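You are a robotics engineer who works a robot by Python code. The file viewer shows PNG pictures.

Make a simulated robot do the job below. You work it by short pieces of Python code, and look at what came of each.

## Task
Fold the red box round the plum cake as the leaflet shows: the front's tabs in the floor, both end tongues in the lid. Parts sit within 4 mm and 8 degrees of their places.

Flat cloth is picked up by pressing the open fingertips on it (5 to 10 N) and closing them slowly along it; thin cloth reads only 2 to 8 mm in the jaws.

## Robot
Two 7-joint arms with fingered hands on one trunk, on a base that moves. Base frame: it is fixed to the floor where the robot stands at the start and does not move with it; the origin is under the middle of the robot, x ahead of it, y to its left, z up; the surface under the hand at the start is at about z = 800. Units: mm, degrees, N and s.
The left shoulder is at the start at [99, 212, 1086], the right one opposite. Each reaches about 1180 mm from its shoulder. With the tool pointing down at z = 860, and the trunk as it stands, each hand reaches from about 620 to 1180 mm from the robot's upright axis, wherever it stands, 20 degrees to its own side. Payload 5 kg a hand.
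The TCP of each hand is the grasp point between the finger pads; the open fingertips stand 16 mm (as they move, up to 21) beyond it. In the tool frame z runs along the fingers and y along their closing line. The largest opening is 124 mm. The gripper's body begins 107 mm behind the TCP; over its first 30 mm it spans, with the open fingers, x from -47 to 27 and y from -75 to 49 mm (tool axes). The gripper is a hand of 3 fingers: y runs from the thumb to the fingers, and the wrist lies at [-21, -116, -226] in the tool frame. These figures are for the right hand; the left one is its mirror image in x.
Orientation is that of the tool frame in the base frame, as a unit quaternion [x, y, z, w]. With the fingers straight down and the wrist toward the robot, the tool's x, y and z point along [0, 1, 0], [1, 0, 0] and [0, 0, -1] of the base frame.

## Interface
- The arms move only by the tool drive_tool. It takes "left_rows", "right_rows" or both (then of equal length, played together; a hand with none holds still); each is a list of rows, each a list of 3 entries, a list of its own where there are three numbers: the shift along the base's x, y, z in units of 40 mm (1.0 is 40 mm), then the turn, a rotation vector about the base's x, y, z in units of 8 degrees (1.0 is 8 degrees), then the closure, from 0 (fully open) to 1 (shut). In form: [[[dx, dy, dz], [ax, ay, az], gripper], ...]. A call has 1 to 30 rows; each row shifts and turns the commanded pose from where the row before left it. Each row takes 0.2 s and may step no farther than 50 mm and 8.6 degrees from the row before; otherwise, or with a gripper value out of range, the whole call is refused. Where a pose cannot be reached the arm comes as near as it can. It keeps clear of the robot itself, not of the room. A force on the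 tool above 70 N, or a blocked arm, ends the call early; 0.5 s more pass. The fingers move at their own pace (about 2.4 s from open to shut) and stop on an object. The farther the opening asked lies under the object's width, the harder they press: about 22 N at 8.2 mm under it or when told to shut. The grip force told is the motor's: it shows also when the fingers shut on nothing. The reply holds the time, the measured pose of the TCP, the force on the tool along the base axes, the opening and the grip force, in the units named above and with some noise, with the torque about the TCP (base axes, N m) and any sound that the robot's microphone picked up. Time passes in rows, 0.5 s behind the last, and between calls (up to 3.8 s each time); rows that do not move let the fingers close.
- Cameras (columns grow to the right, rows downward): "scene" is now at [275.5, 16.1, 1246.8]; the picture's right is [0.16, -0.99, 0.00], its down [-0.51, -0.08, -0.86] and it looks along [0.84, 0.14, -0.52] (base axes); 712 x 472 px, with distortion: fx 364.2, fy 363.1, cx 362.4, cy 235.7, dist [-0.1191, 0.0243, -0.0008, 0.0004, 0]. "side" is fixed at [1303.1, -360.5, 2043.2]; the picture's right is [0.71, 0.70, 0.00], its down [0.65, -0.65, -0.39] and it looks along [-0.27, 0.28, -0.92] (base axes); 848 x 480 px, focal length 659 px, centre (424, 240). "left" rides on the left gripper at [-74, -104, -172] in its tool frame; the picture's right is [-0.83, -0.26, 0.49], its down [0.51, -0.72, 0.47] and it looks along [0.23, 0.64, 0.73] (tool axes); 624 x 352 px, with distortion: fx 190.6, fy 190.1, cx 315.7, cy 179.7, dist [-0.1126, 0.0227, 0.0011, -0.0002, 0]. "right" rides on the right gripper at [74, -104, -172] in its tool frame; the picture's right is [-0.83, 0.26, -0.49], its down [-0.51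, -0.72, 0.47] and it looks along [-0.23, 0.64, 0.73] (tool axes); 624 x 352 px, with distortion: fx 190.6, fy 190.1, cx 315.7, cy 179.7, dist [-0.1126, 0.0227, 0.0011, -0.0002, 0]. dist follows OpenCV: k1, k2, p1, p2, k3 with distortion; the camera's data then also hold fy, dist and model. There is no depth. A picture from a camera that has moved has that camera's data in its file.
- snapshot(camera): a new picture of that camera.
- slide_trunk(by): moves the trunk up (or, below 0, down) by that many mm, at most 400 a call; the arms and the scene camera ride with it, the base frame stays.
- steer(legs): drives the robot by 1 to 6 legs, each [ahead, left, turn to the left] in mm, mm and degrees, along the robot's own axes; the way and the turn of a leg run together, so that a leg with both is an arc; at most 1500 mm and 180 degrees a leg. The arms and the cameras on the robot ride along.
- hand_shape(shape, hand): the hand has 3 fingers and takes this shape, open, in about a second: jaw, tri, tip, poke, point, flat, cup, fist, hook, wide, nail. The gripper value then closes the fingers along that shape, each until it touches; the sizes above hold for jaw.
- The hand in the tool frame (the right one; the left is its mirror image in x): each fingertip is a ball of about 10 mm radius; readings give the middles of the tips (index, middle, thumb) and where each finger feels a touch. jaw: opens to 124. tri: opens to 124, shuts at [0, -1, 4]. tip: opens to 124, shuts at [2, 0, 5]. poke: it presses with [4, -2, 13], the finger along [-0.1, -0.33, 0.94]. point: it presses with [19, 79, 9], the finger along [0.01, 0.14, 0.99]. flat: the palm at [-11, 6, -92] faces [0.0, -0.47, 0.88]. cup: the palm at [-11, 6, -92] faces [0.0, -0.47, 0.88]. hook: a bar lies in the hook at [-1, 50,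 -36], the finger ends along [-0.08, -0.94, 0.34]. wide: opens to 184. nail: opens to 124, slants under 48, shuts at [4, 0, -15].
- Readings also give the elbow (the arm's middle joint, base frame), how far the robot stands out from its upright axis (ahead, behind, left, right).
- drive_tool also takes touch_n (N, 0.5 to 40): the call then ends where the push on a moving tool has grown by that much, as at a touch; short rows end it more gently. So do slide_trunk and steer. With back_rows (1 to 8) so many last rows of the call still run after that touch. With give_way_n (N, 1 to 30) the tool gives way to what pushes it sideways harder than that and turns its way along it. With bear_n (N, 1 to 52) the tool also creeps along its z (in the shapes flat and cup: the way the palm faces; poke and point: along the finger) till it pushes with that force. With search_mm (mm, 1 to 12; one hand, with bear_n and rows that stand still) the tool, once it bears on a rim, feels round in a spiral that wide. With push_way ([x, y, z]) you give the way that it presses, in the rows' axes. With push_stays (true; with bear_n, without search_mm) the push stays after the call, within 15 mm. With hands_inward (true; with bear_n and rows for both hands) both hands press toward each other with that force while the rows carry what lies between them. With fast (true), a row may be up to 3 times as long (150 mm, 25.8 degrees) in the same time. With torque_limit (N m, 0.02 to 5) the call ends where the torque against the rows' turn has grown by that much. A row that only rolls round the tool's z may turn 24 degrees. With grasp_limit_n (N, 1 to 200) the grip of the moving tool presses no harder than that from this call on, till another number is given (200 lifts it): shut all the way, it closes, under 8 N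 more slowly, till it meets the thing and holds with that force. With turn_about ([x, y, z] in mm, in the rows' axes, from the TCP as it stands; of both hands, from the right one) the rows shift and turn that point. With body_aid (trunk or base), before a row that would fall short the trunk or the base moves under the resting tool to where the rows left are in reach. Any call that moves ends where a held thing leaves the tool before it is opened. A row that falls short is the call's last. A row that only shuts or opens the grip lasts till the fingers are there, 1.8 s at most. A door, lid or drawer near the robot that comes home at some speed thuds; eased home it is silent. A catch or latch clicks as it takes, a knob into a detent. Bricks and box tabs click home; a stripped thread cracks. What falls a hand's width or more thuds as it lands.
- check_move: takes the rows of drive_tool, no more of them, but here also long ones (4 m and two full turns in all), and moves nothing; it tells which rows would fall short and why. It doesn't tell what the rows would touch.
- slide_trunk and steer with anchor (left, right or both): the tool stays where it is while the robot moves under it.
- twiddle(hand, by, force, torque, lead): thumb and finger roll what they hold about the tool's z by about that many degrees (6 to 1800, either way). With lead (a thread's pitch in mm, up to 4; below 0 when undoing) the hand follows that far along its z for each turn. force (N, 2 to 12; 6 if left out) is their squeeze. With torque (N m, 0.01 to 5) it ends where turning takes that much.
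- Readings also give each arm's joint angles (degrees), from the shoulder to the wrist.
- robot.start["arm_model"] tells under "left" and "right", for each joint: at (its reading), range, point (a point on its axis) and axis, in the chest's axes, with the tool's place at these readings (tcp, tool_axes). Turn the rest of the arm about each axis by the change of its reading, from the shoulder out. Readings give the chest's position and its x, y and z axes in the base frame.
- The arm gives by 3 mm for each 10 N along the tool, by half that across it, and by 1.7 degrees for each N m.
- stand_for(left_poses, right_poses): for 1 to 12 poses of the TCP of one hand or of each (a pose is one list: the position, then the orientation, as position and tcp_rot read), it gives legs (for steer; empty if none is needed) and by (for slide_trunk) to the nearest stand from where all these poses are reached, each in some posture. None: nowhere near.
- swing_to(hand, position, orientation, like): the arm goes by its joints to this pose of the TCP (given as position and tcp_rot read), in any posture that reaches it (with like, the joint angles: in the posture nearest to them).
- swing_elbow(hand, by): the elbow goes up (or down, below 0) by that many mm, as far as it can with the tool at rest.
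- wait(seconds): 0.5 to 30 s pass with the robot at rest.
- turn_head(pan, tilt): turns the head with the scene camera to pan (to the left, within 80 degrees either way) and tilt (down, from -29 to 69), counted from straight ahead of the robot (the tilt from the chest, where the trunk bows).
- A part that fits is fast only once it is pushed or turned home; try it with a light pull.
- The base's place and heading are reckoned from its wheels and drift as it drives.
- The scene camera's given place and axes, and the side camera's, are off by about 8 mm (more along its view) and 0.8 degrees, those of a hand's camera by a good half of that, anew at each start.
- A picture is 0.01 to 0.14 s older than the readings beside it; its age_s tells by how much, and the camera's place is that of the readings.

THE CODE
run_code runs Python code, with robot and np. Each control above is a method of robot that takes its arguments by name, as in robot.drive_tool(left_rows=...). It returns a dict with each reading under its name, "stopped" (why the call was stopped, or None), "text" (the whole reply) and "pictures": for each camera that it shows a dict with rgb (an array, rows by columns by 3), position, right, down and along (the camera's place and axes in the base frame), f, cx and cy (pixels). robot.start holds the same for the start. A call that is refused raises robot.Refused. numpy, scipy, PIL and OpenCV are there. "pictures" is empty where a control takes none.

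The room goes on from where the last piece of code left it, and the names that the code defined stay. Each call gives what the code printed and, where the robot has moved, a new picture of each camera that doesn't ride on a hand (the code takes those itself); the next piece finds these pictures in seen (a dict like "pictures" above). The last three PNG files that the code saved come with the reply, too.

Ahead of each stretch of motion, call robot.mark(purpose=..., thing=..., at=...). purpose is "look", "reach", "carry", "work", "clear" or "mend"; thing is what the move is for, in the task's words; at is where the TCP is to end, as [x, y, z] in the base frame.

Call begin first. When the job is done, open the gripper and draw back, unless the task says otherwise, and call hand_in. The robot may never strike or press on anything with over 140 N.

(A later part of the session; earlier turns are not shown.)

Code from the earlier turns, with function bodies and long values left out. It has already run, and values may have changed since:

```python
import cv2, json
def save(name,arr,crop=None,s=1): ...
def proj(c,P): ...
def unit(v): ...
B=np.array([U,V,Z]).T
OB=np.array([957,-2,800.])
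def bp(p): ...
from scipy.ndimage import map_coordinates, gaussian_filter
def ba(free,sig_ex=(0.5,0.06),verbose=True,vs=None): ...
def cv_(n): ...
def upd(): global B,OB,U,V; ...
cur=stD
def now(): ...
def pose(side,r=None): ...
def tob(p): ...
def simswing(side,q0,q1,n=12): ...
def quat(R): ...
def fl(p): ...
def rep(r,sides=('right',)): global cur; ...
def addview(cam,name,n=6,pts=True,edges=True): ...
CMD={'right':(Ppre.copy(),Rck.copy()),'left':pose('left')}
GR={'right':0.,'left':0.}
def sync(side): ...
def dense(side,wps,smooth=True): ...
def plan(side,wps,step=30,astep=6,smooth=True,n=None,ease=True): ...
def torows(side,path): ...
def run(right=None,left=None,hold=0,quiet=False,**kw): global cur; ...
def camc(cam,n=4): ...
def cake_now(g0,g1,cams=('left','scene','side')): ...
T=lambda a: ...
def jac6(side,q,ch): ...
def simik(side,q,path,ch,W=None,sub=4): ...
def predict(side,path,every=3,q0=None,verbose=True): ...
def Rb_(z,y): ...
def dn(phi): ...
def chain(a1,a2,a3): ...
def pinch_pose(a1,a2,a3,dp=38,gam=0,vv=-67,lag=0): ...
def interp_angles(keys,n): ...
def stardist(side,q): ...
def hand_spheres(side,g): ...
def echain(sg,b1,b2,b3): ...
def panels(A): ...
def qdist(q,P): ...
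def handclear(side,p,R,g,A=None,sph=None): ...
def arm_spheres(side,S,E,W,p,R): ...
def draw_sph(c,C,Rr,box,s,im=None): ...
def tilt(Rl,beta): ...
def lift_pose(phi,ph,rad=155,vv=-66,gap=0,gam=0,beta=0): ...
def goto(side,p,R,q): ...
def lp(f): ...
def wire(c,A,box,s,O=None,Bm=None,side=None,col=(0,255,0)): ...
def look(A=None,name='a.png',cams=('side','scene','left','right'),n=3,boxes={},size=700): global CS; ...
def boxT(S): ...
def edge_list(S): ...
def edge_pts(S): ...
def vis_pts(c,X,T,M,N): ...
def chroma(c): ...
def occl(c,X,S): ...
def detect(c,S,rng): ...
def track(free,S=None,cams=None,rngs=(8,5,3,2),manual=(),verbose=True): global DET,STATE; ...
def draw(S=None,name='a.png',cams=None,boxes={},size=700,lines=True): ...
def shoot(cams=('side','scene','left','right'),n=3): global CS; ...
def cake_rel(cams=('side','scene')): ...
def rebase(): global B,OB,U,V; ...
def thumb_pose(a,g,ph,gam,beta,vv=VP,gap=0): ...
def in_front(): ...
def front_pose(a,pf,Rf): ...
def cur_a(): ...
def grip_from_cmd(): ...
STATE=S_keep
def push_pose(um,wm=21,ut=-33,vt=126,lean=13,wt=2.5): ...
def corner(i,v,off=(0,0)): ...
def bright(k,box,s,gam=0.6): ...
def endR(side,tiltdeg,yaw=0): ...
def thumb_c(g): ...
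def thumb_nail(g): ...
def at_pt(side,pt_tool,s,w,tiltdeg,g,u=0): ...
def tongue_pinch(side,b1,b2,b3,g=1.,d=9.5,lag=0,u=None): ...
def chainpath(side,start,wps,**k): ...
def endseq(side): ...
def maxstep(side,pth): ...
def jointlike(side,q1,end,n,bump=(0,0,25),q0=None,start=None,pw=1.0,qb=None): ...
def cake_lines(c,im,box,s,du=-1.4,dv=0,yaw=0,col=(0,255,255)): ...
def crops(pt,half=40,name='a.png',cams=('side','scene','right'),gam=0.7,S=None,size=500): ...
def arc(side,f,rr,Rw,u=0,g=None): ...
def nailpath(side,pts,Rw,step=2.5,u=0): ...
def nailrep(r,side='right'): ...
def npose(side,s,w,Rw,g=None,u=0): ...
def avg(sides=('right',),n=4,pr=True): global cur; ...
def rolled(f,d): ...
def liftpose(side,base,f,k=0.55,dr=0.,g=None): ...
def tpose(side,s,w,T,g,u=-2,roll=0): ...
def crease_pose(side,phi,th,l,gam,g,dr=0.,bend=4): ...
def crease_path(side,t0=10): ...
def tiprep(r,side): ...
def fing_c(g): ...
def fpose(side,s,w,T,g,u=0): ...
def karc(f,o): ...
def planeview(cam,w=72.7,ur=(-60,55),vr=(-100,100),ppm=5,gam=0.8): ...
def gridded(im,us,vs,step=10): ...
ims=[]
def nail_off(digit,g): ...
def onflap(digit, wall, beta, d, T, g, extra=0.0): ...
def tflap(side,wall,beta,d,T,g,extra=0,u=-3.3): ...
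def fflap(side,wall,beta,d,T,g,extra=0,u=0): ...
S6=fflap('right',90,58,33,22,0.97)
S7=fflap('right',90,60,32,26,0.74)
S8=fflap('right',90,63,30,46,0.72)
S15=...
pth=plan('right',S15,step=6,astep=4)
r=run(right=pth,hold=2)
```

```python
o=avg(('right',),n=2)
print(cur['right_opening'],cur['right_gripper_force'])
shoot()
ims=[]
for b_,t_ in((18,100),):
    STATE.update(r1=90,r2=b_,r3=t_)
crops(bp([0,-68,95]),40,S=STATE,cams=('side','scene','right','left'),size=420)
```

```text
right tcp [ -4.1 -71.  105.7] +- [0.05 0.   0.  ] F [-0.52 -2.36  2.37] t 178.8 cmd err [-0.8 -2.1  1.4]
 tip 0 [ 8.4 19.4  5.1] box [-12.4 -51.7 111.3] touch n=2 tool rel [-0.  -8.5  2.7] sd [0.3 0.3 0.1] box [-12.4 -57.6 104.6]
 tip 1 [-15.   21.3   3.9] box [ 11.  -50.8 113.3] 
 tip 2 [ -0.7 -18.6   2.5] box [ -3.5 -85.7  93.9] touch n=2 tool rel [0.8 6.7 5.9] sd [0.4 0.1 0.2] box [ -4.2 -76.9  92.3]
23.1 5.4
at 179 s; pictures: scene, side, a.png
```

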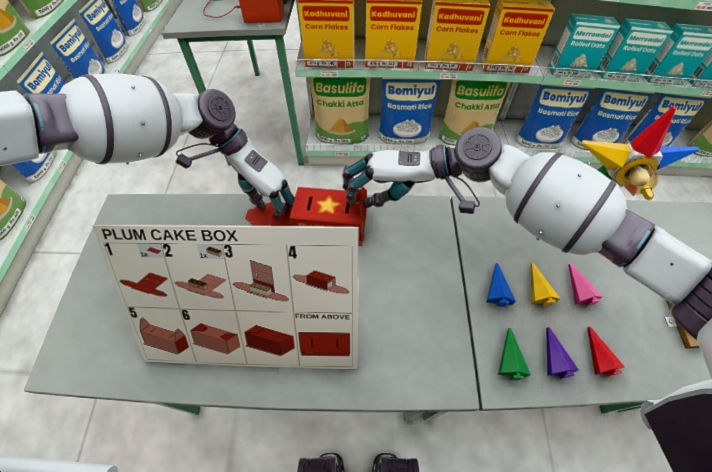

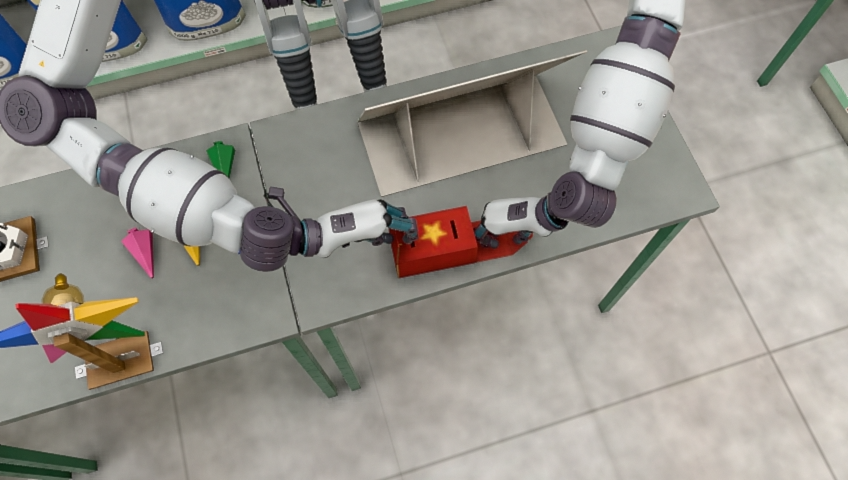

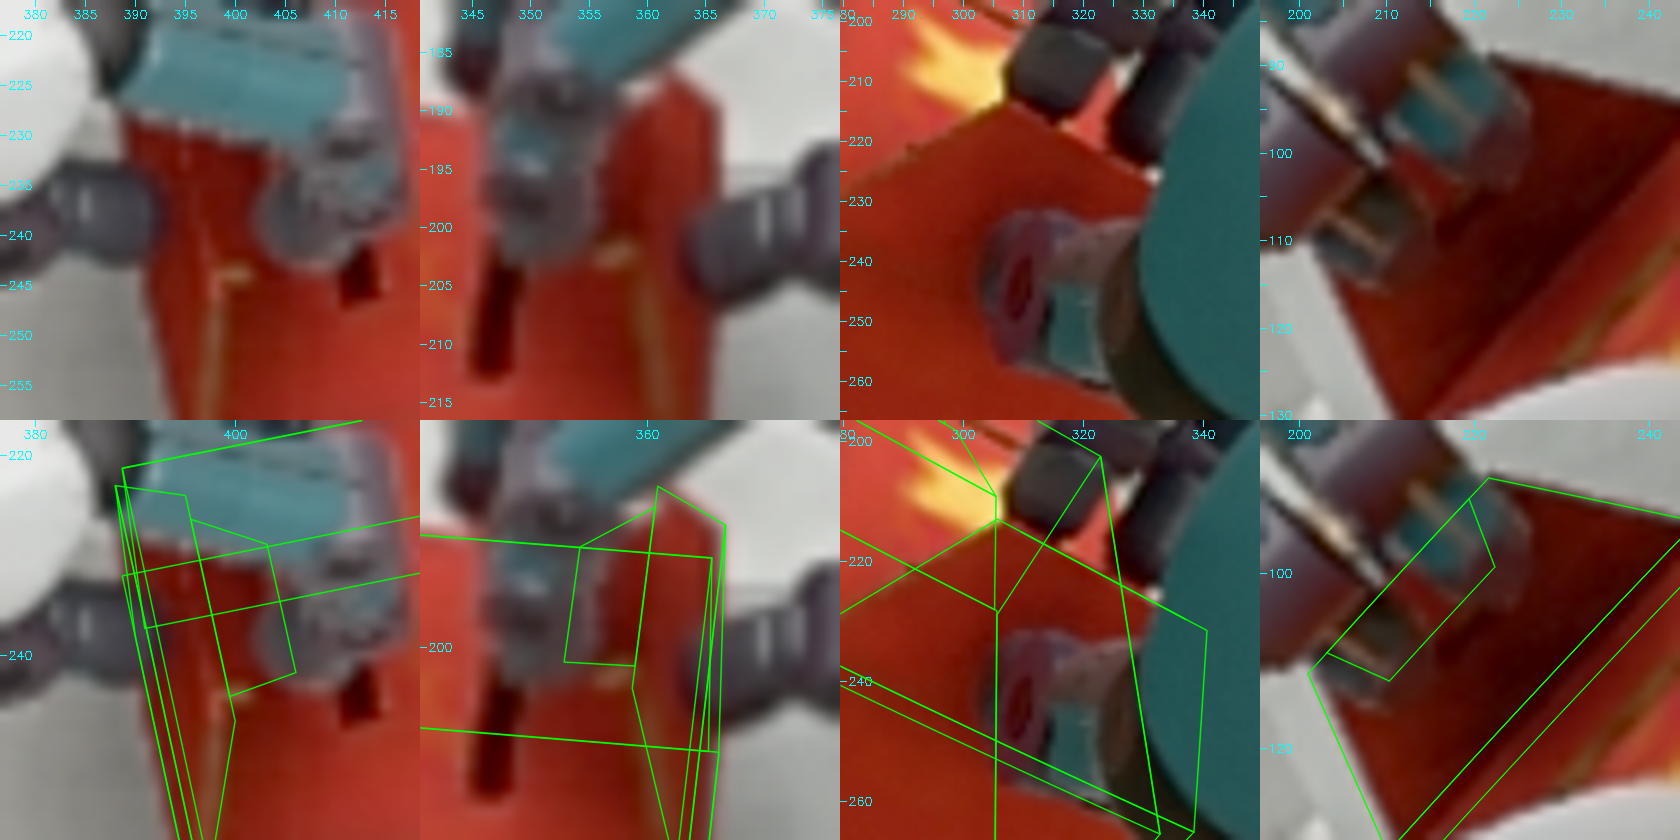

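```python
p,R=CMD['right']
pth=plan('right',[(p+B@[0,-1.5,1],R,1.0)],n=2,ease=False)
robot.mark(purpose='work',thing='red box: pinch the right tongue crease',at=fl(pth[-1][0]))
r=run(right=pth,hold=5,grasp_limit_n=10);tiprep(r,'right')
shoot()
crops(bp([0,-68,95]),40,S=STATE,cams=('side','scene','right','left'),size=420)
```

```text
t 180.7 stopped: None {'left_mean force': [0.38, 1.75, 18.75], 'left_touch': [[-14.8, 22.7, 16.7], None, None], 'right_mean force': [-1.27, -2.05, 1.38], 'right_touch': [[8.9, 9.9, 6.8], None, [-1.1, -11.1, 8.8]]}
  right [ -4.5 -73.1 106.4] z [ 0.    0.52 -0.86] y [0.01 0.86 0.52] F [-0.  -1.9  1.8] open 20.0 4.9
    q [ 50  43 -60  99 114 -41 -69] sw 69 clear [120. 162.] tips [[8.7, 16.7, 3.8], [-15.3, 19.6, 3.6], [-0.5, -16.9, 3.1]]
    err right [-1.2 -2.6  1.1] [ 0.1 -0.  -0.4]
 tip 0 [-13.1 -56.7 111.7] touch [-13.3 -61.  105.6]
 tip 1 [ 10.9 -54.5 113.4] touch None
 tip 2 [ -4.1 -85.9  95. ] touch [ -3.4 -78.   93.1]
 mean F [ 0.  -2.4  1.4] heard None
at 181 s; pictures: scene, side, a.png
```

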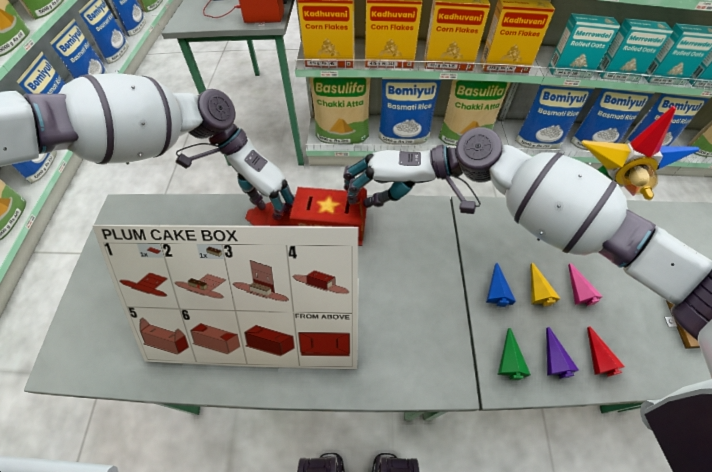

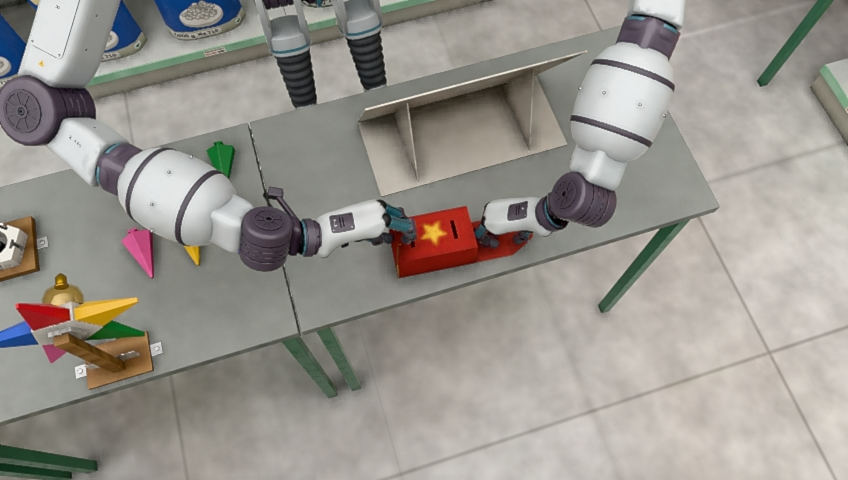

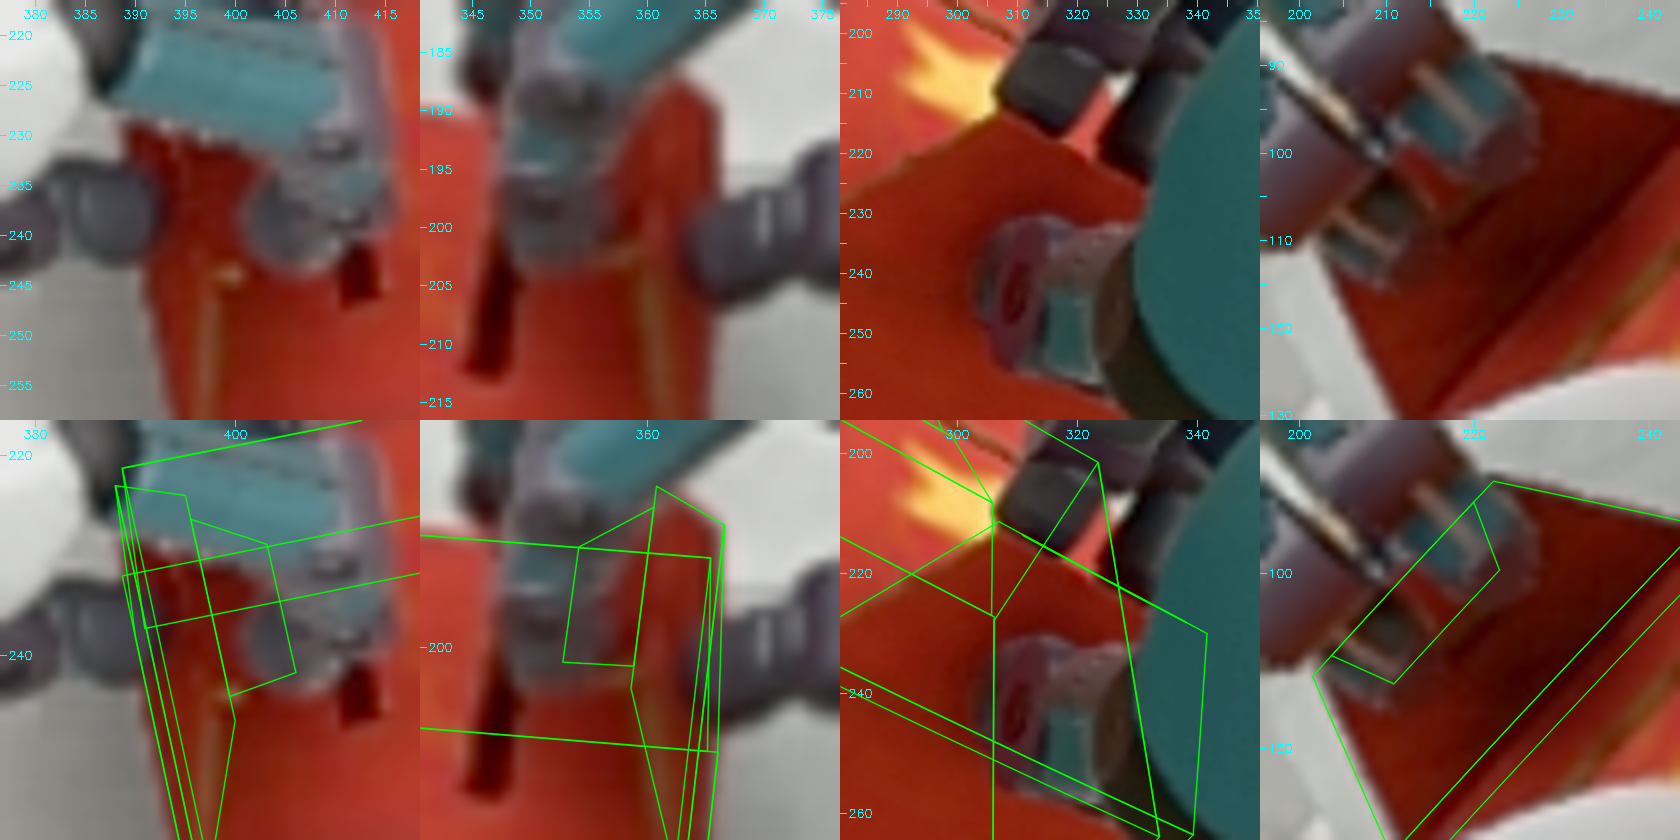

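```python
r=run(right=[],hold=18);tiprep(r,'right')
shoot()
crops(bp([0,-68,95]),40,S=STATE,cams=('side','scene','right','left'),size=420)
```

```text
t 184.6 stopped: None {'left_mean force': [0.82, 1.25, 17.64], 'left_touch': [[-14.8, 22.0, 16.5], None, None], 'right_mean force': [-1.69, -2.65, 1.47], 'right_touch': [[9.0, 10.3, 7.0], None, [0.5, -11.0, 9.0]]}
  right [ -4.3 -73.4 106.7] z [ 0.01  0.51 -0.86] y [0.   0.86 0.51] F [ 1.1 -3.8  2. ] open 18.0 5.0
    q [ 50  44 -60  99 114 -41 -69] sw 69 clear [119. 163.] tips [[8.7, 16.7, 3.8], [-15.3, 19.6, 3.6], [-0.5, -16.9, 3.1]]
    err right [-1.  -3.   1.4] [-0.  -0.2 -0.3]
 tip 0 [-12.9 -57.1 112. ] touch [-13.2 -60.9 105.9]
 tip 1 [ 11.1 -54.8 113.7] touch None
 tip 2 [ -3.8 -86.3  95.3] touch [ -4.8 -78.2  93.3]
 mean F [-0.  -3.1  1.5] heard None
at 185 s; pictures: scene, side, a.png
```

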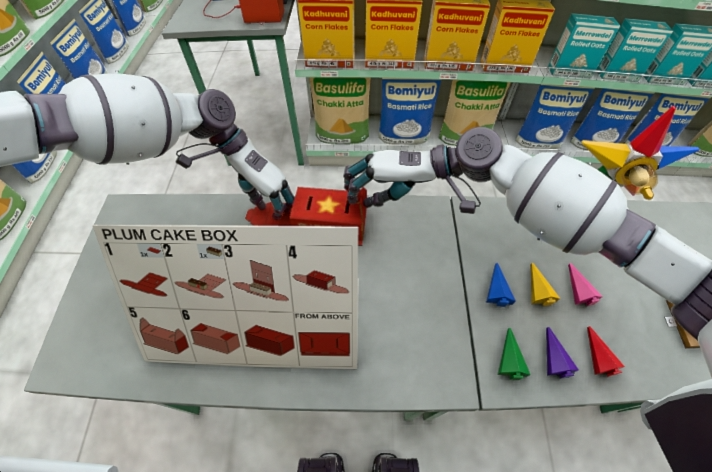

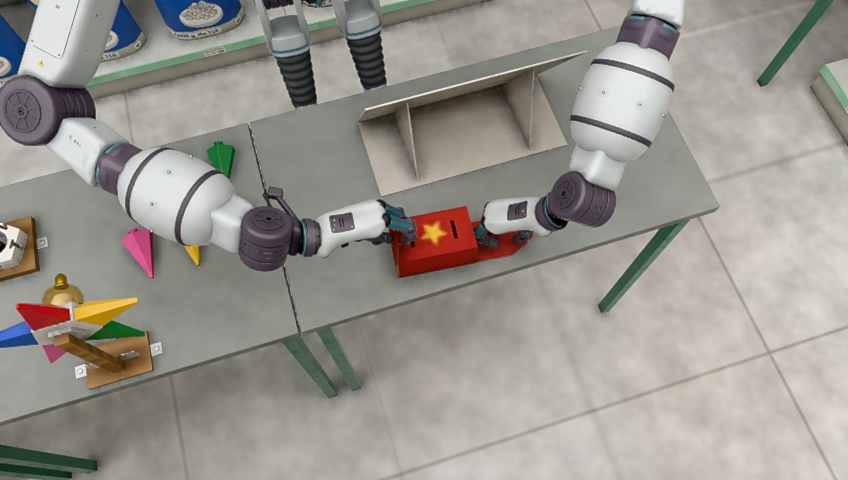

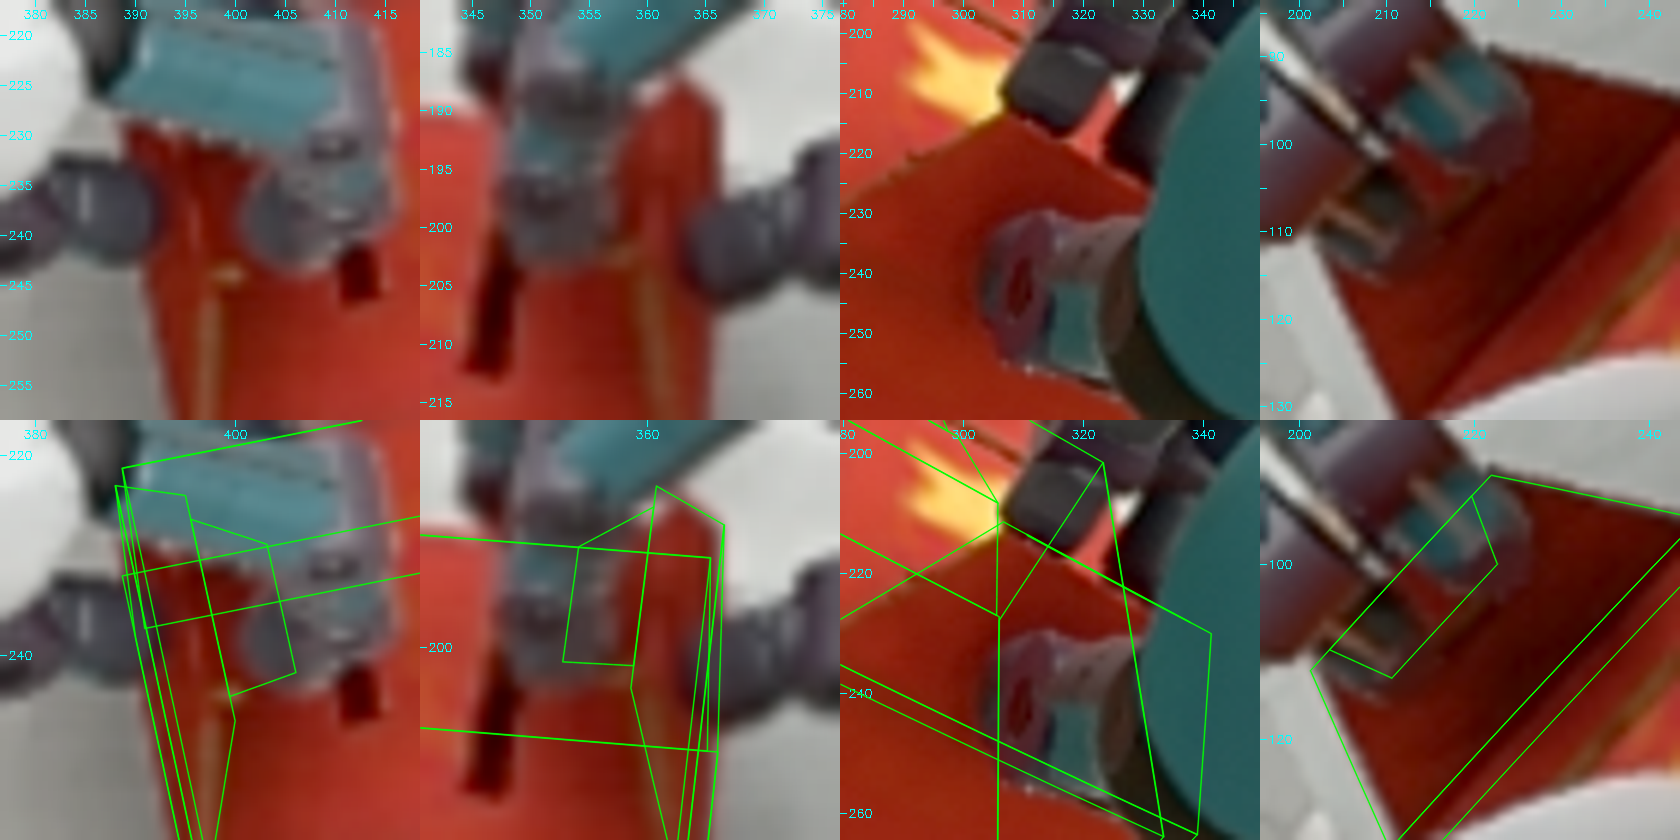

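```python
def nail_off(digit,g):
    if digit=='t':
        a=np.radians(21.6-27*(g-0.5));return 12.7*np.array([-np.sin(a),np.cos(a)])
    return np.array([4.8-4.9*(g-0.5)/0.5,12.0])
def kpose(side,Ks,Kw,T=45,g=0.75,u=-1): return tpose(side,Ks-0.8,Kw+11.8,T,g,u=u)
sync('right');GR['right']=0.9
wp=[tpose('right',91,101,35,0.82,u=-3),tpose('right',89,107,40,0.75,u=-2),tflap('right',90,22,31,44,0.75,u=-1),tflap('right',90,42,34,45,0.75,u=-1),kpose('right',49.3,97.6),kpose('right',51.3,93.5)]
for x in wp:
    p,R,g=x;print('thumb',tob(p+R@thumb_c(g)).round(1),'fing',tob(p+R@fing_c(g)).round(1),g)
pth=plan('right',wp,step=4.5,astep=2.5)
_=predict('right',pth+plan('right',[kpose('right',43,76)],n=1),every=4)
def handgap(pr,Rr,gr,pl,Rl,gl):
    c1,r1=hand_spheres('right',gr);c2,r2=hand_spheres('left',gl);A=pr+c1@Rr.T;Bq=pl+c2@Rl.T
    return (np.linalg.norm(A[:,None]-Bq[None],axis=2)-r1[:,None]-r2[None]).min()
print(min(handgap(*x,*pose('left'),0.8) for x in pth),[round(x[2],2) for x in pth])
```

```text
thumb [ -3. -91. 101.] fing [  0.3 -55.7 125.5] 0.82
thumb [ -2. -89. 107.] fing [  1.3 -49.4 140. ] 0.75
thumb [ -1.  -76.  115.8] fing [  2.3 -38.8 151.4] 0.75
thumb [ -1.  -64.4 113.8] fing [  2.3 -27.8 150.1] 0.75
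thumb [ -1.  -48.5 109.4] fing [  2.3 -11.9 145.7] 0.75
thumb [ -1.  -50.5 105.3] fing [  2.3 -13.9 141.6] 0.75
0 [ -4. -74. 109.] [ 50  43 -59  98 116 -41 -70] sw 69 [118. 163.]  
4 [ -3. -75. 121.] [ 47  43 -55  98 121 -43 -76] sw 66 [116. 160.]  
8 [ -1. -64. 136.] [ 44  41 -51  96 126 -44 -81] sw 63 [119. 151.]  
12 [ -1. -47. 135.] [ 43  39 -51  95 127 -44 -83] sw 61 [129. 141.]  
16 [ -1. -33. 131.] [ 43  37 -51  95 127 -43 -82] sw 60 [136. 137.]  
19 [ -1. -27. 109.] [ 42  36 -51  92 127 -44 -85] sw 59 [144. 115.]  
rows 20 worst leaf,table,joint [116. 115.  37.]
99.77870192519939 [0.88, 0.86, 0.84, 0.82, 0.79, 0.77, 0.75, 0.75, 0.75, 0.75, 0.75, 0.75, 0.75, 0.75, 0.75, 0.75, 0.75, 0.75, 0.75]
at 185 s; pictures: none, as the robot has not moved
```

```python
robot.mark(purpose='work',thing='red box: fold the right flap over the lid',at=fl(pth[-1][0]))
r=run(right=pth,hold=2,grasp_limit_n=200);tiprep(r,'right')
shoot()
STATE.update(r1=87,r2=66,r3=81)
track(['du','dv','yaw'],rngs=(5,3,2))
crops(bp([0,-58,85]),42,S=STATE,cams=('side','scene','right','left'),size=420)
```

```text
t 189.0 stopped: None {'left_mean force': [0.33, 1.04, 19.0], 'left_touch': [[-12.4, 23.0, 16.6], None, None], 'right_mean force': [-0.22, 0.29, -0.3]}
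  right [-1.000e-01 -3.260e+01  1.257e+02] z [-0.    0.7  -0.71] y [0.   0.71 0.7 ] F [-1.1 -0.2  0.2] open 30.1 0.1
    q [ 43  37 -52  94 127 -43 -83] sw 60 clear [138. 133.] tips [[8.0, 24.7, 5.2], [-15.7, 25.2, 5.1], [0.4, -26.0, 4.0]]
    err right [ 0.9  2.6 -1.2] [-0.2  0.2  0.2]
 tip 0 [ -8.1 -11.4 139.4] touch None
 tip 1 [ 15.6 -11.1 139.7] touch None
 tip 2 [ -0.5 -48.2 104.5] touch None
 mean F [-0.3  0.1 -0.3] heard None
{'side': 60, 'scene': 74, 'left': 124, 'right': 67} med 0.63 du 0.4±0.1, dv 0.0±0.2, yaw 0.2±0.1
at 189 s; pictures: scene, side, a.png
```

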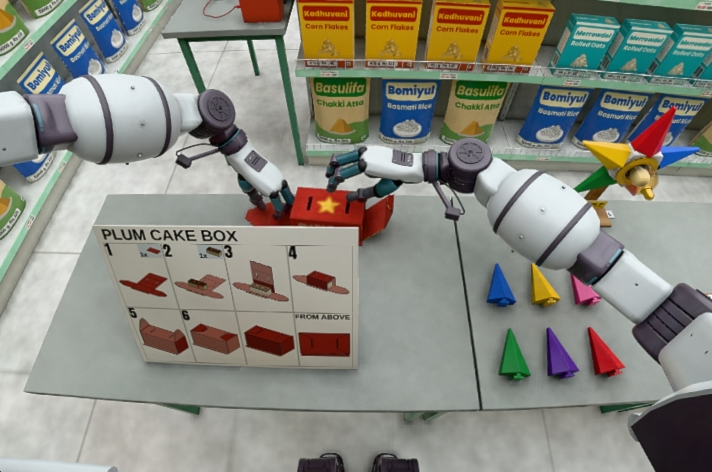

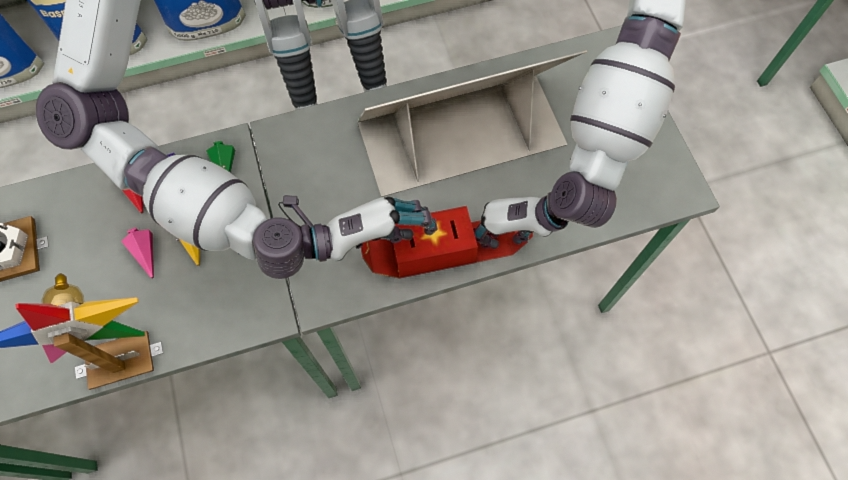

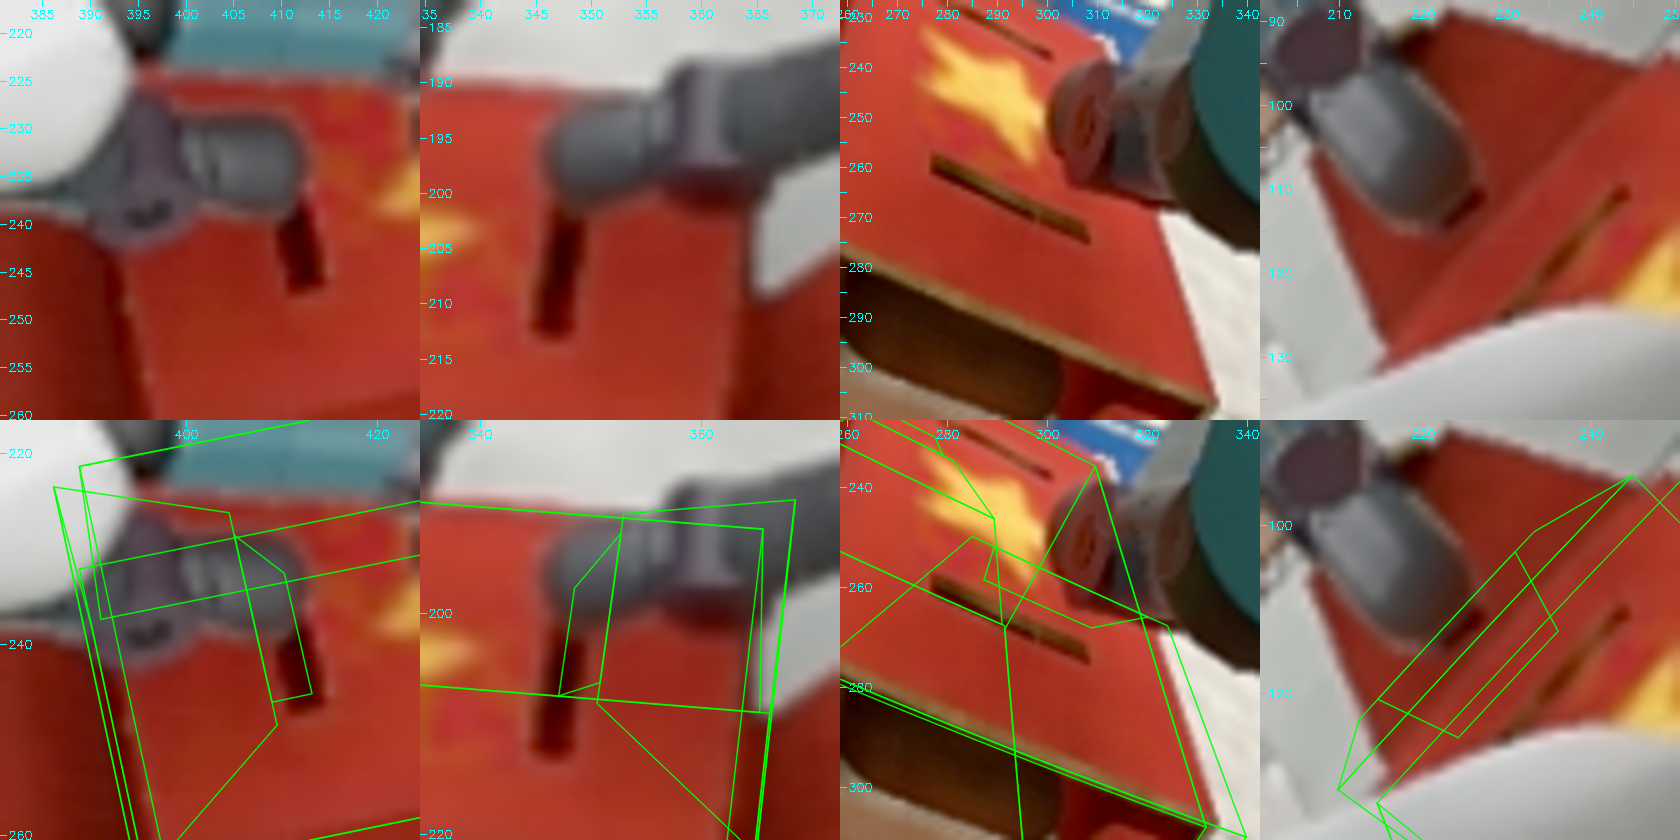

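```python
STATE.update(r1=52,r2=22,r3=81)
track(['du','dv','yaw','r1','r2'],rngs=(10,6,4,3,2))
crops(bp([0,-125,75]),60,S=STATE,cams=('side','scene','right','left'),size=420)
print([x.round(1) for x in echain(-1,STATE['r1'],STATE['r2'],STATE['r3'])])
```

```text
{'side': 87, 'scene': 127, 'left': 137, 'right': 84} med 0.57 du 0.4±0.1, dv 0.0±0.2, yaw 0.2±0.0, r1 51.7±0.3, r2 16.2±1.1
[array([  0. , -80. ,   1.2]), array([   0. , -126.8,   60.3]), array([   0. , -140.6,   94.2]), array([   0. , -127.7,  102. ])]
at 189 s; pictures: a.png
```

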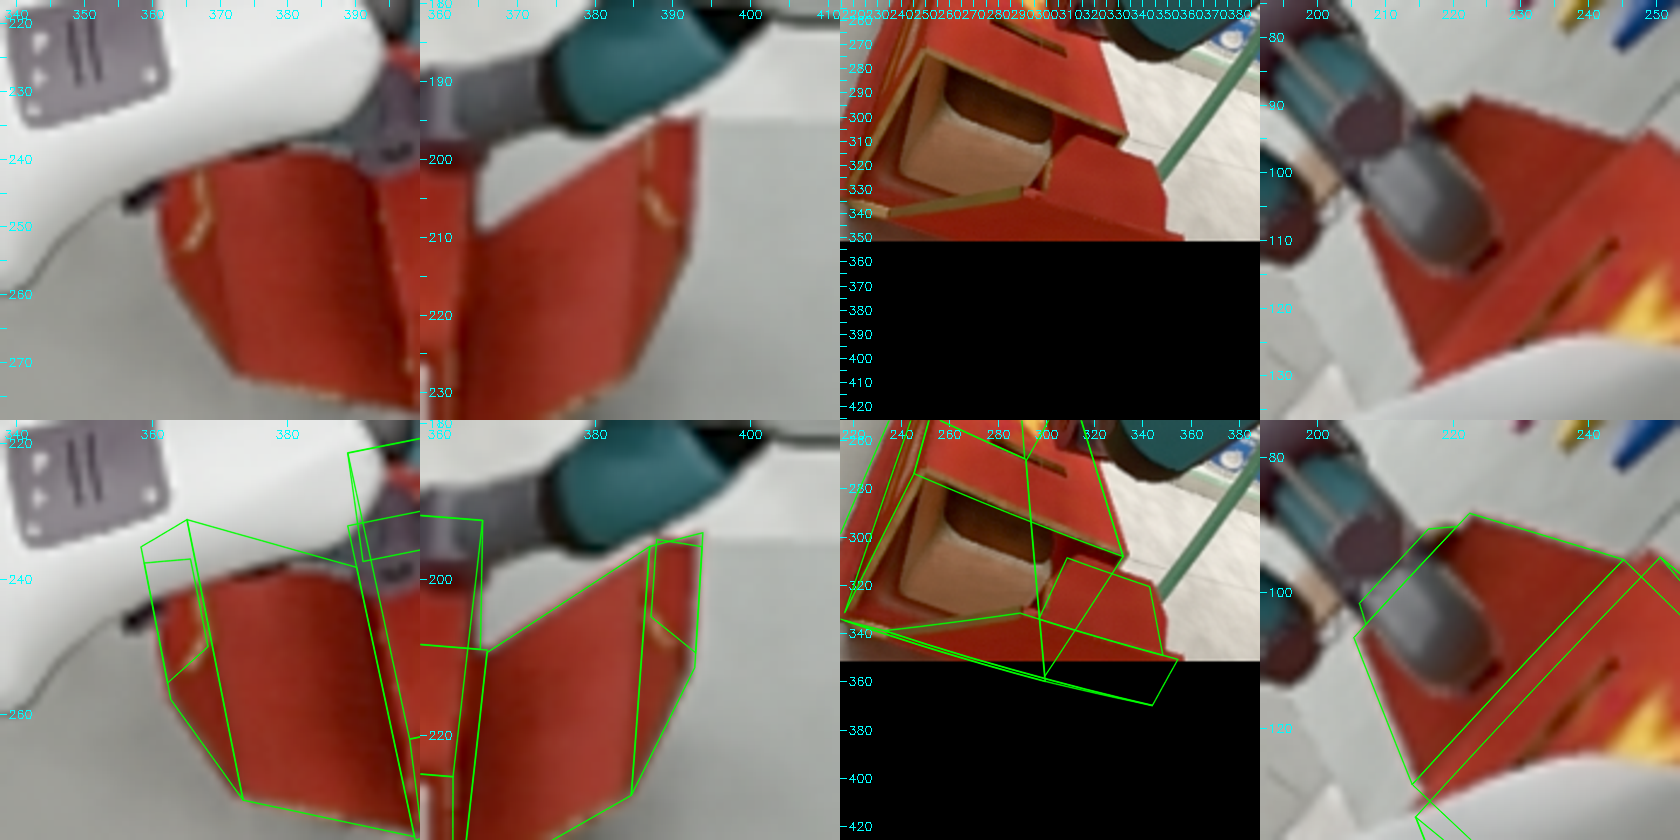

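```python
rebase()
def tanfit(sg,b1,b2,ths=np.arange(60,115,2),cams=('side','scene')):
    out=[]
    for th in ths:
        e=echain(sg,b1,b2,th);t=unit(e[3]-e[2]);P=[e[3]+[x,0,0] for x in np.linspace(-11,11,9)]+[e[3]-t*k*7+[s_*(12.5+5.9*k),0,0] for s_ in(-1,1) for k in(.25,.5,.75)]
        sc=[]
        for k in cams:
            im=CS[k]['rgb'].astype(float);f=(im[...,1]-im[...,2])/(im.sum(-1)/3+20);x=proj(CS[k],np.array([bp(p) for p in P]))
            sc.append(map_coordinates(f,[x[:,1],x[:,0]],order=1).mean())
        out.append(sc)
    out=np.array(out);return {k:int(ths[np.argmax(out[:,i])]) for i,k in enumerate(cams)},out
res,out=tanfit(-1,STATE['r1'],STATE['r2']);print(res);print(out.T.round(2))
sync('right')
G2=0.64
wp=[tpose('right',85,121,41,0.72),tpose('right',150,121,34,0.68),fpose('right',150,120,34,G2),fpose('right',158,92,38,G2),fflap('right',53,-20,27,40,G2)]
pth=plan('right',wp,step=22,astep=5)
_=predict('right',pth,every=2)
for a_ in pth: print(handclear('right',*a_,STATE))
```

```text
{'side': 110, 'scene': 114}
[[0.13 0.13 0.14 0.14 0.15 0.15 0.15 0.15 0.16 0.16 0.16 0.16 0.17 0.17
  0.17 0.18 0.18 0.18 0.18 0.18 0.18 0.18 0.18 0.19 0.19 0.19 0.18 0.18]
 [0.12 0.12 0.13 0.14 0.15 0.16 0.16 0.17 0.18 0.18 0.18 0.18 0.18 0.19
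  0.19 0.19 0.19 0.2  0.2  0.2  0.21 0.21 0.21 0.22 0.22 0.22 0.22 0.23]]
0 [ -1. -43. 133.] [ 44  39 -52  96 126 -43 -81] sw 62 [129. 145.]  
2 [ -2. -71. 143.] [ 46  43 -53  98 125 -43 -78] sw 65 [115. 167.]  
4 [  -2. -112.  142.] [ 47  47 -54 100 123 -45 -75] sw 69 [100. 185.]  
6 [  -3. -155.  131.] [ 46  50 -53  99 125 -47 -78] sw 72 [ 63. 181.]  
8 [  -3. -181.  101.] [ 43  50 -51  96 128 -50 -84] sw 72 [ 40. 148.]  
10 [  -3. -185.   73.] [ 39  48 -48  91 132 -52 -91] sw 71 [ 47. 105.]  
11 [  -3. -172.   66.] [ 38  46 -48  90 133 -52 -93] sw 69 [61. 92.]  
rows 12 worst leaf,table,joint [40. 92. 31.]
{'rtongue': 23, 'lid': 30, 'rflap': 35, 'back': 48}
{'rtongue': 28, 'lid': 37, 'rflap': 38, 'back': 53}
{'rtongue': 24, 'rflap': 37, 'lid': 41, 'back': 56}
{'rtongue': 15, 'rflap': 29, 'lid': 49, 'rwall': 53}
{'rtongue': 10, 'rflap': 17, 'rwall': 51, 'lid': 64}
{'rtongue': 20, 'rflap': 20, 'rwall': 56, 'lid': 76}
{'rflap': 31, 'rtongue': 31, 'rwall': 61, 'lid': 77}
{'rtongue': 21, 'rflap': 25, 'rwall': 60, 'lid': 77}
{'rtongue': 13, 'rflap': 13, 'rwall': 50, 'table': 70}
{'rflap': 6, 'rtongue': 6, 'rwall': 38, 'table': 52}
{'rflap': 5, 'rtongue': 5, 'rwall': 30, 'table': 40}
{'rflap': -6, 'rtongue': -6, 'rwall': 18, 'table': 32}
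at 189 s; pictures: none, as the robot has not moved
```

```python
def corner(Hs,beta):
    b=np.radians(beta);Hw=1.2+np.sqrt(75.4**2-(Hs-80)**2);e=np.array([-np.sin(b),np.cos(b)]);n=np.array([np.cos(b),np.sin(b)])
    return np.array([Hs,Hw])+36.6*e+1.4*n+0.7*e
def cpose(side,Hs,beta,out,T=42,g=0.64,dw=0):
    c=corner(Hs,beta);return fpose(side,c[0]+out,c[1]+np.sqrt(9.1**2-out**2)+dw,T,g)
wp=[tpose('right',85,121,41,0.72),tpose('right',150,121,34,0.68),fpose('right',152,120,34,G2),fpose('right',161,94,38,G2),fpose('right',149,81,40,G2)]
p1=plan('right',wp,step=22,astep=5)
wp2=[fflap('right',70,2,29,41,G2,extra=1.5),fflap('right',88,25,31,42,G2),fflap('right',90,42,33.5,42,G2),cpose('right',79.4,54,6),cpose('right',79.4,60,4)]
for x in wp2: print(tob(x[0]+x[1]@fing_c(G2)).round(1),tob(x[0]+x[1]@thumb_c(G2)).round(1))
robot.mark(purpose='mend',thing='red box: right flap sprang open, get the fingers behind it',at=fl(p1[-1][0]))
r=run(right=p1,quiet=True);tiprep(r,'right')
p2=plan('right',wp2,step=7,astep=4)
print(len(p2),predict('right',p2,verbose=False)[1])
robot.mark(purpose='work',thing='red box: right end wall up, flap over the lid',at=fl(p2[-1][0]))
r=run(right=p2,hold=2);tiprep(r,'right')
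shoot()
STATE.update(r1=90.3,r2=60,r3=81)
track(['du','dv','yaw'],rngs=(5,3,2))
crops(bp([0,-58,85]),42,S=STATE,cams=('side','scene','right','left'),size=420)
```

```text
[   0.  -117.8  107.9] [  -3.3 -167.    65.5]
[  0.  -81.1 111.9] [  -3.3 -129.5   68.6]
[  0.  -68.9 109.1] [  -3.3 -117.3   65.8]
[ -0.  -56.  106.5] [  -3.3 -104.4   63.2]
[  0.  -51.8 104.6] [  -3.3 -100.2   61.3]
 tip 0 [ -12.6 -150.7   79. ] touch None
 tip 1 [  13.4 -149.8   79.9] touch [  13.6 -135.3   97.3]
 tip 2 [  -3.1 -199.8   38.3] touch None
19 [59.24421273 93.64628264 30.99828658]
t 196.5 stopped: None {'left_mean force': [1.0, 1.4, 18.19], 'left_touch': [[-13.7, 22.8, 16.0], None, None], 'right_mean force': [-1.07, -1.41, 2.09], 'right_touch': [[9.4, 28.6, 12.7], [-16.5, 28.3, 12.7], None]}
  right [ -4.5 -78.9  86.8] z [-0.    0.67 -0.74] y [0.01 0.74 0.67] F [-0.7 -1.5  1.5] open 44.1 0.0
    q [ 41  40 -52  92 129 -46 -87] sw 64 clear [125. 104.] tips [[9.2, 33.3, 4.7], [-16.1, 32.9, 4.4], [-0.2, -32.9, 4.4]]
    err right [-1.2 -0.1  0.2] [ 0.3  0.3 -0.2]
 tip 0 [-13.5 -51.1 105.7] touch [-13.7 -49.2  96.6]
 tip 1 [ 11.8 -51.7 105.5] touch [ 12.2 -49.5  96.3]
 tip 2 [  -4.5 -100.3   61.4] touch None
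 mean F [-0.2 -1.8  2.1] heard None
{'side': 78, 'scene': 85, 'left': 117, 'right': 87} med 0.98 du 0.5±0.1, dv 0.2±0.2, yaw -0.1±0.1
at 196 s; pictures: scene, side, a.png
```

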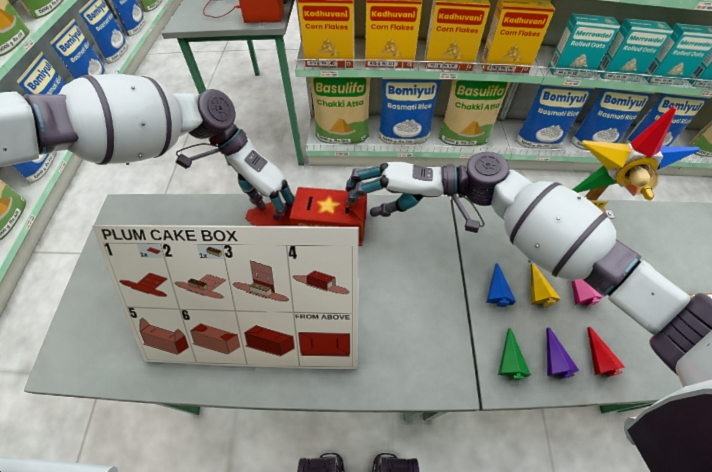

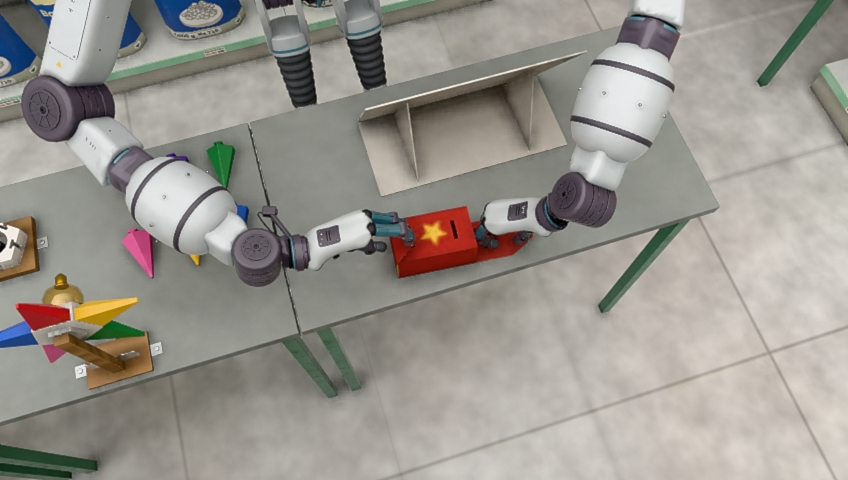

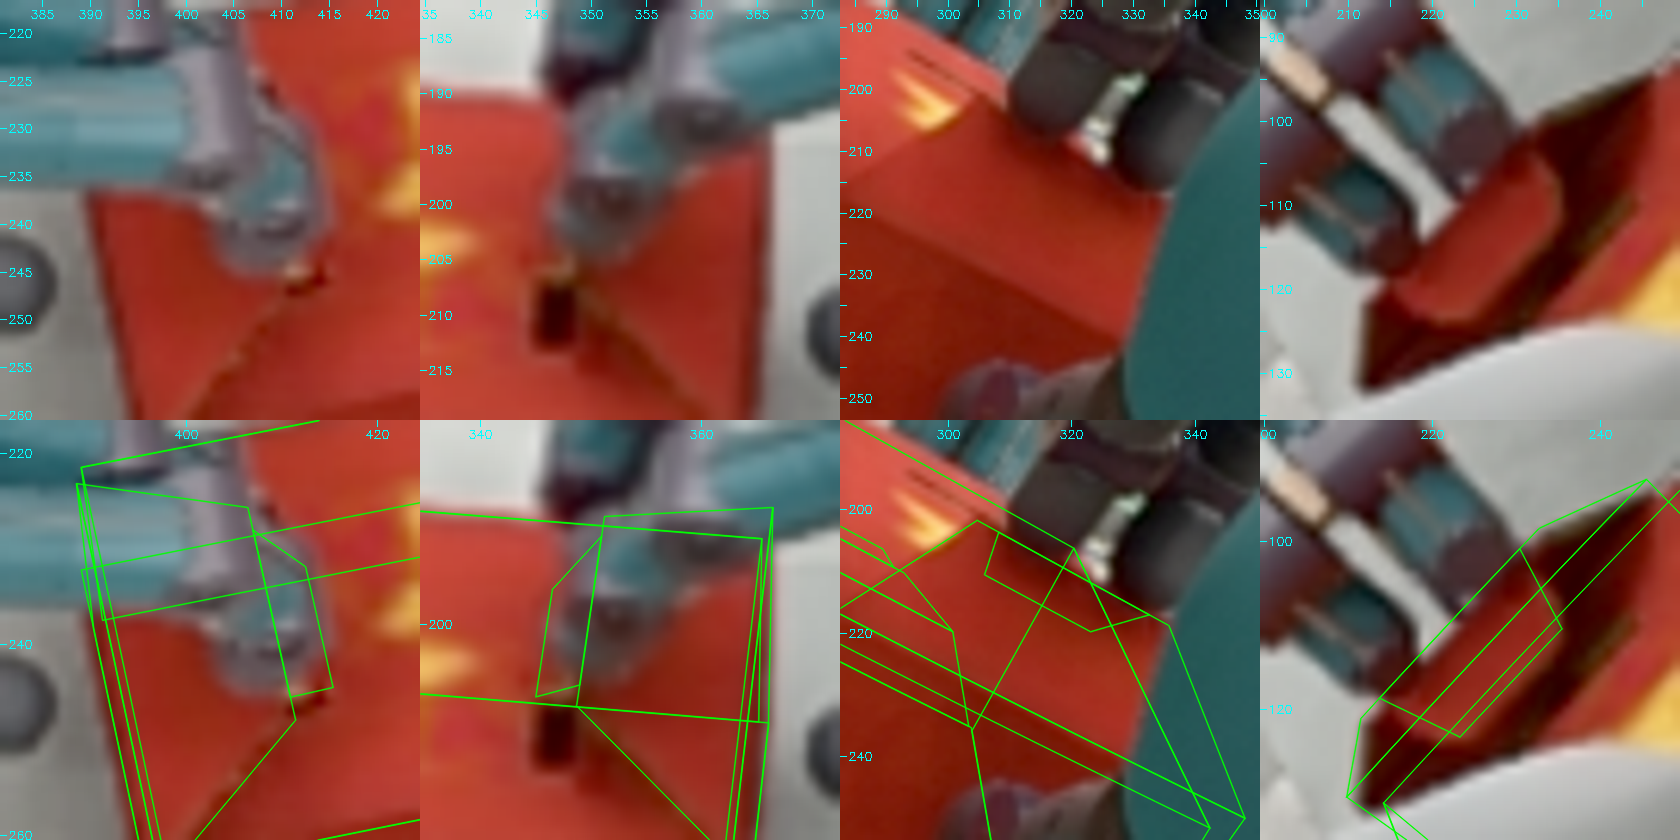

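```python
def nudge(side,ds,dw,du=0,step=1.5,g=None):
    sg=-1 if side=='right' else 1;p,R=CMD[side]
    return plan(side,[(p+B@[du,sg*ds,dw],R,GR[side] if g is None else g)],step=step,ease=False)
def slotlines(im,cam,b,s,sg,u0=-4.6,w=73.9):
    P=[bp([u0+a*19.3,sg*(42.3+c*3.8),w]) for a,c in((1,1),(1,-1),(-1,-1),(-1,1))];x=(proj(cam,np.array(P))-b[:2]+0.5)*s
    cv2.polylines(im,[np.int32(x*16)],True,(0,255,255),1,cv2.LINE_AA,4)
def tongue_outline(sg,b1,b2,b3):
    e=echain(sg,b1,b2,b3);t=unit(e[3]-e[2]);u=np.array([1.,0,0])
    return np.array([e[1]-44*u,e[2]-23.4*u,e[2]-18.4*u,e[2]+7.5*t-18.4*u,e[3]-12.8*u,e[3]+12.8*u,e[2]+7.5*t+18.4*u,e[2]+18.4*u,e[2]+23.4*u,e[1]+44*u,e[1]-44*u])
def endview(sg,b1,b2,b3,cams=('side','scene','left'),half=30,size=520,u0=-4.6,pt=None):
    cols=[];pt=bp([0,sg*50,82]) if pt is None else pt
    for k in cams:
        c=CS[k];x=proj(c,pt);h=int(np.linalg.norm(proj(c,pt+c['right']*half)-x));b=np.array([int(x[0]-h),int(x[1]-h),int(x[0]-h)+2*h,int(x[1]-h)+2*h]);s=size/(2*h)
        src=(255*(c['rgb']/255.)**0.65).astype(np.uint8);M=np.array([[s,0,(0.5-b[0])*s-0.5],[0,s,(0.5-b[1])*s-0.5]]);a=cv2.warpAffine(src,M,(size,size),flags=cv2.INTER_CUBIC);o=a.copy()
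        slotlines(o,c,b,s,sg,u0);x=(proj(c,np.array([bp(p) for p in tongue_outline(sg,b1,b2,b3)]))-b[:2]+0.5)*s
        cv2.polylines(o,[np.int32(x*16)],False,(0,255,0),1,cv2.LINE_AA,4);cols.append(np.vstack([a,o]))
    save('a.png',np.hstack(cols))
pth=nudge('right',3.3,-3.5)
robot.mark(purpose='work',thing='red box: right tongue into the lid slot',at=fl(fpose('right',46,86,42,G2)[0]))
r=run(right=pth,hold=2);tiprep(r,'right')
shoot()
endview(-1,87,67,81)
```

```text
t 198.2 stopped: None {'left_mean force': [1.77, 0.71, 18.09], 'left_touch': [[-12.8, 23.6, 15.7], None, None], 'right_mean force': [-0.06, 0.36, 3.26], 'right_touch': [None, [-18.6, 28.8, 13.8], None]}
  right [ -3.2 -82.   83.8] z [-0.    0.67 -0.74] y [0.   0.74 0.67] F [0.9 0.6 3.7] open 46.2 0.0
    q [ 41  40 -51  92 129 -46 -88] sw 64 clear [125. 101.] tips [[9.0, 32.2, 4.1], [-15.8, 32.1, 4.0], [-0.2, -32.9, 4.4]]
    err right [0.1 0.  0.7] [ 0.4  0.2 -0.1]
 tip 0 [-12.1 -55.5 102.5] touch None
 tip 1 [ 12.7 -55.7 102.4] touch [ 15.5 -51.5  92.9]
 tip 2 [  -3.2 -103.4   58.3] touch None
 mean F [-0.2  0.3  3.3] heard None
at 198 s; pictures: scene, side, a.png
```

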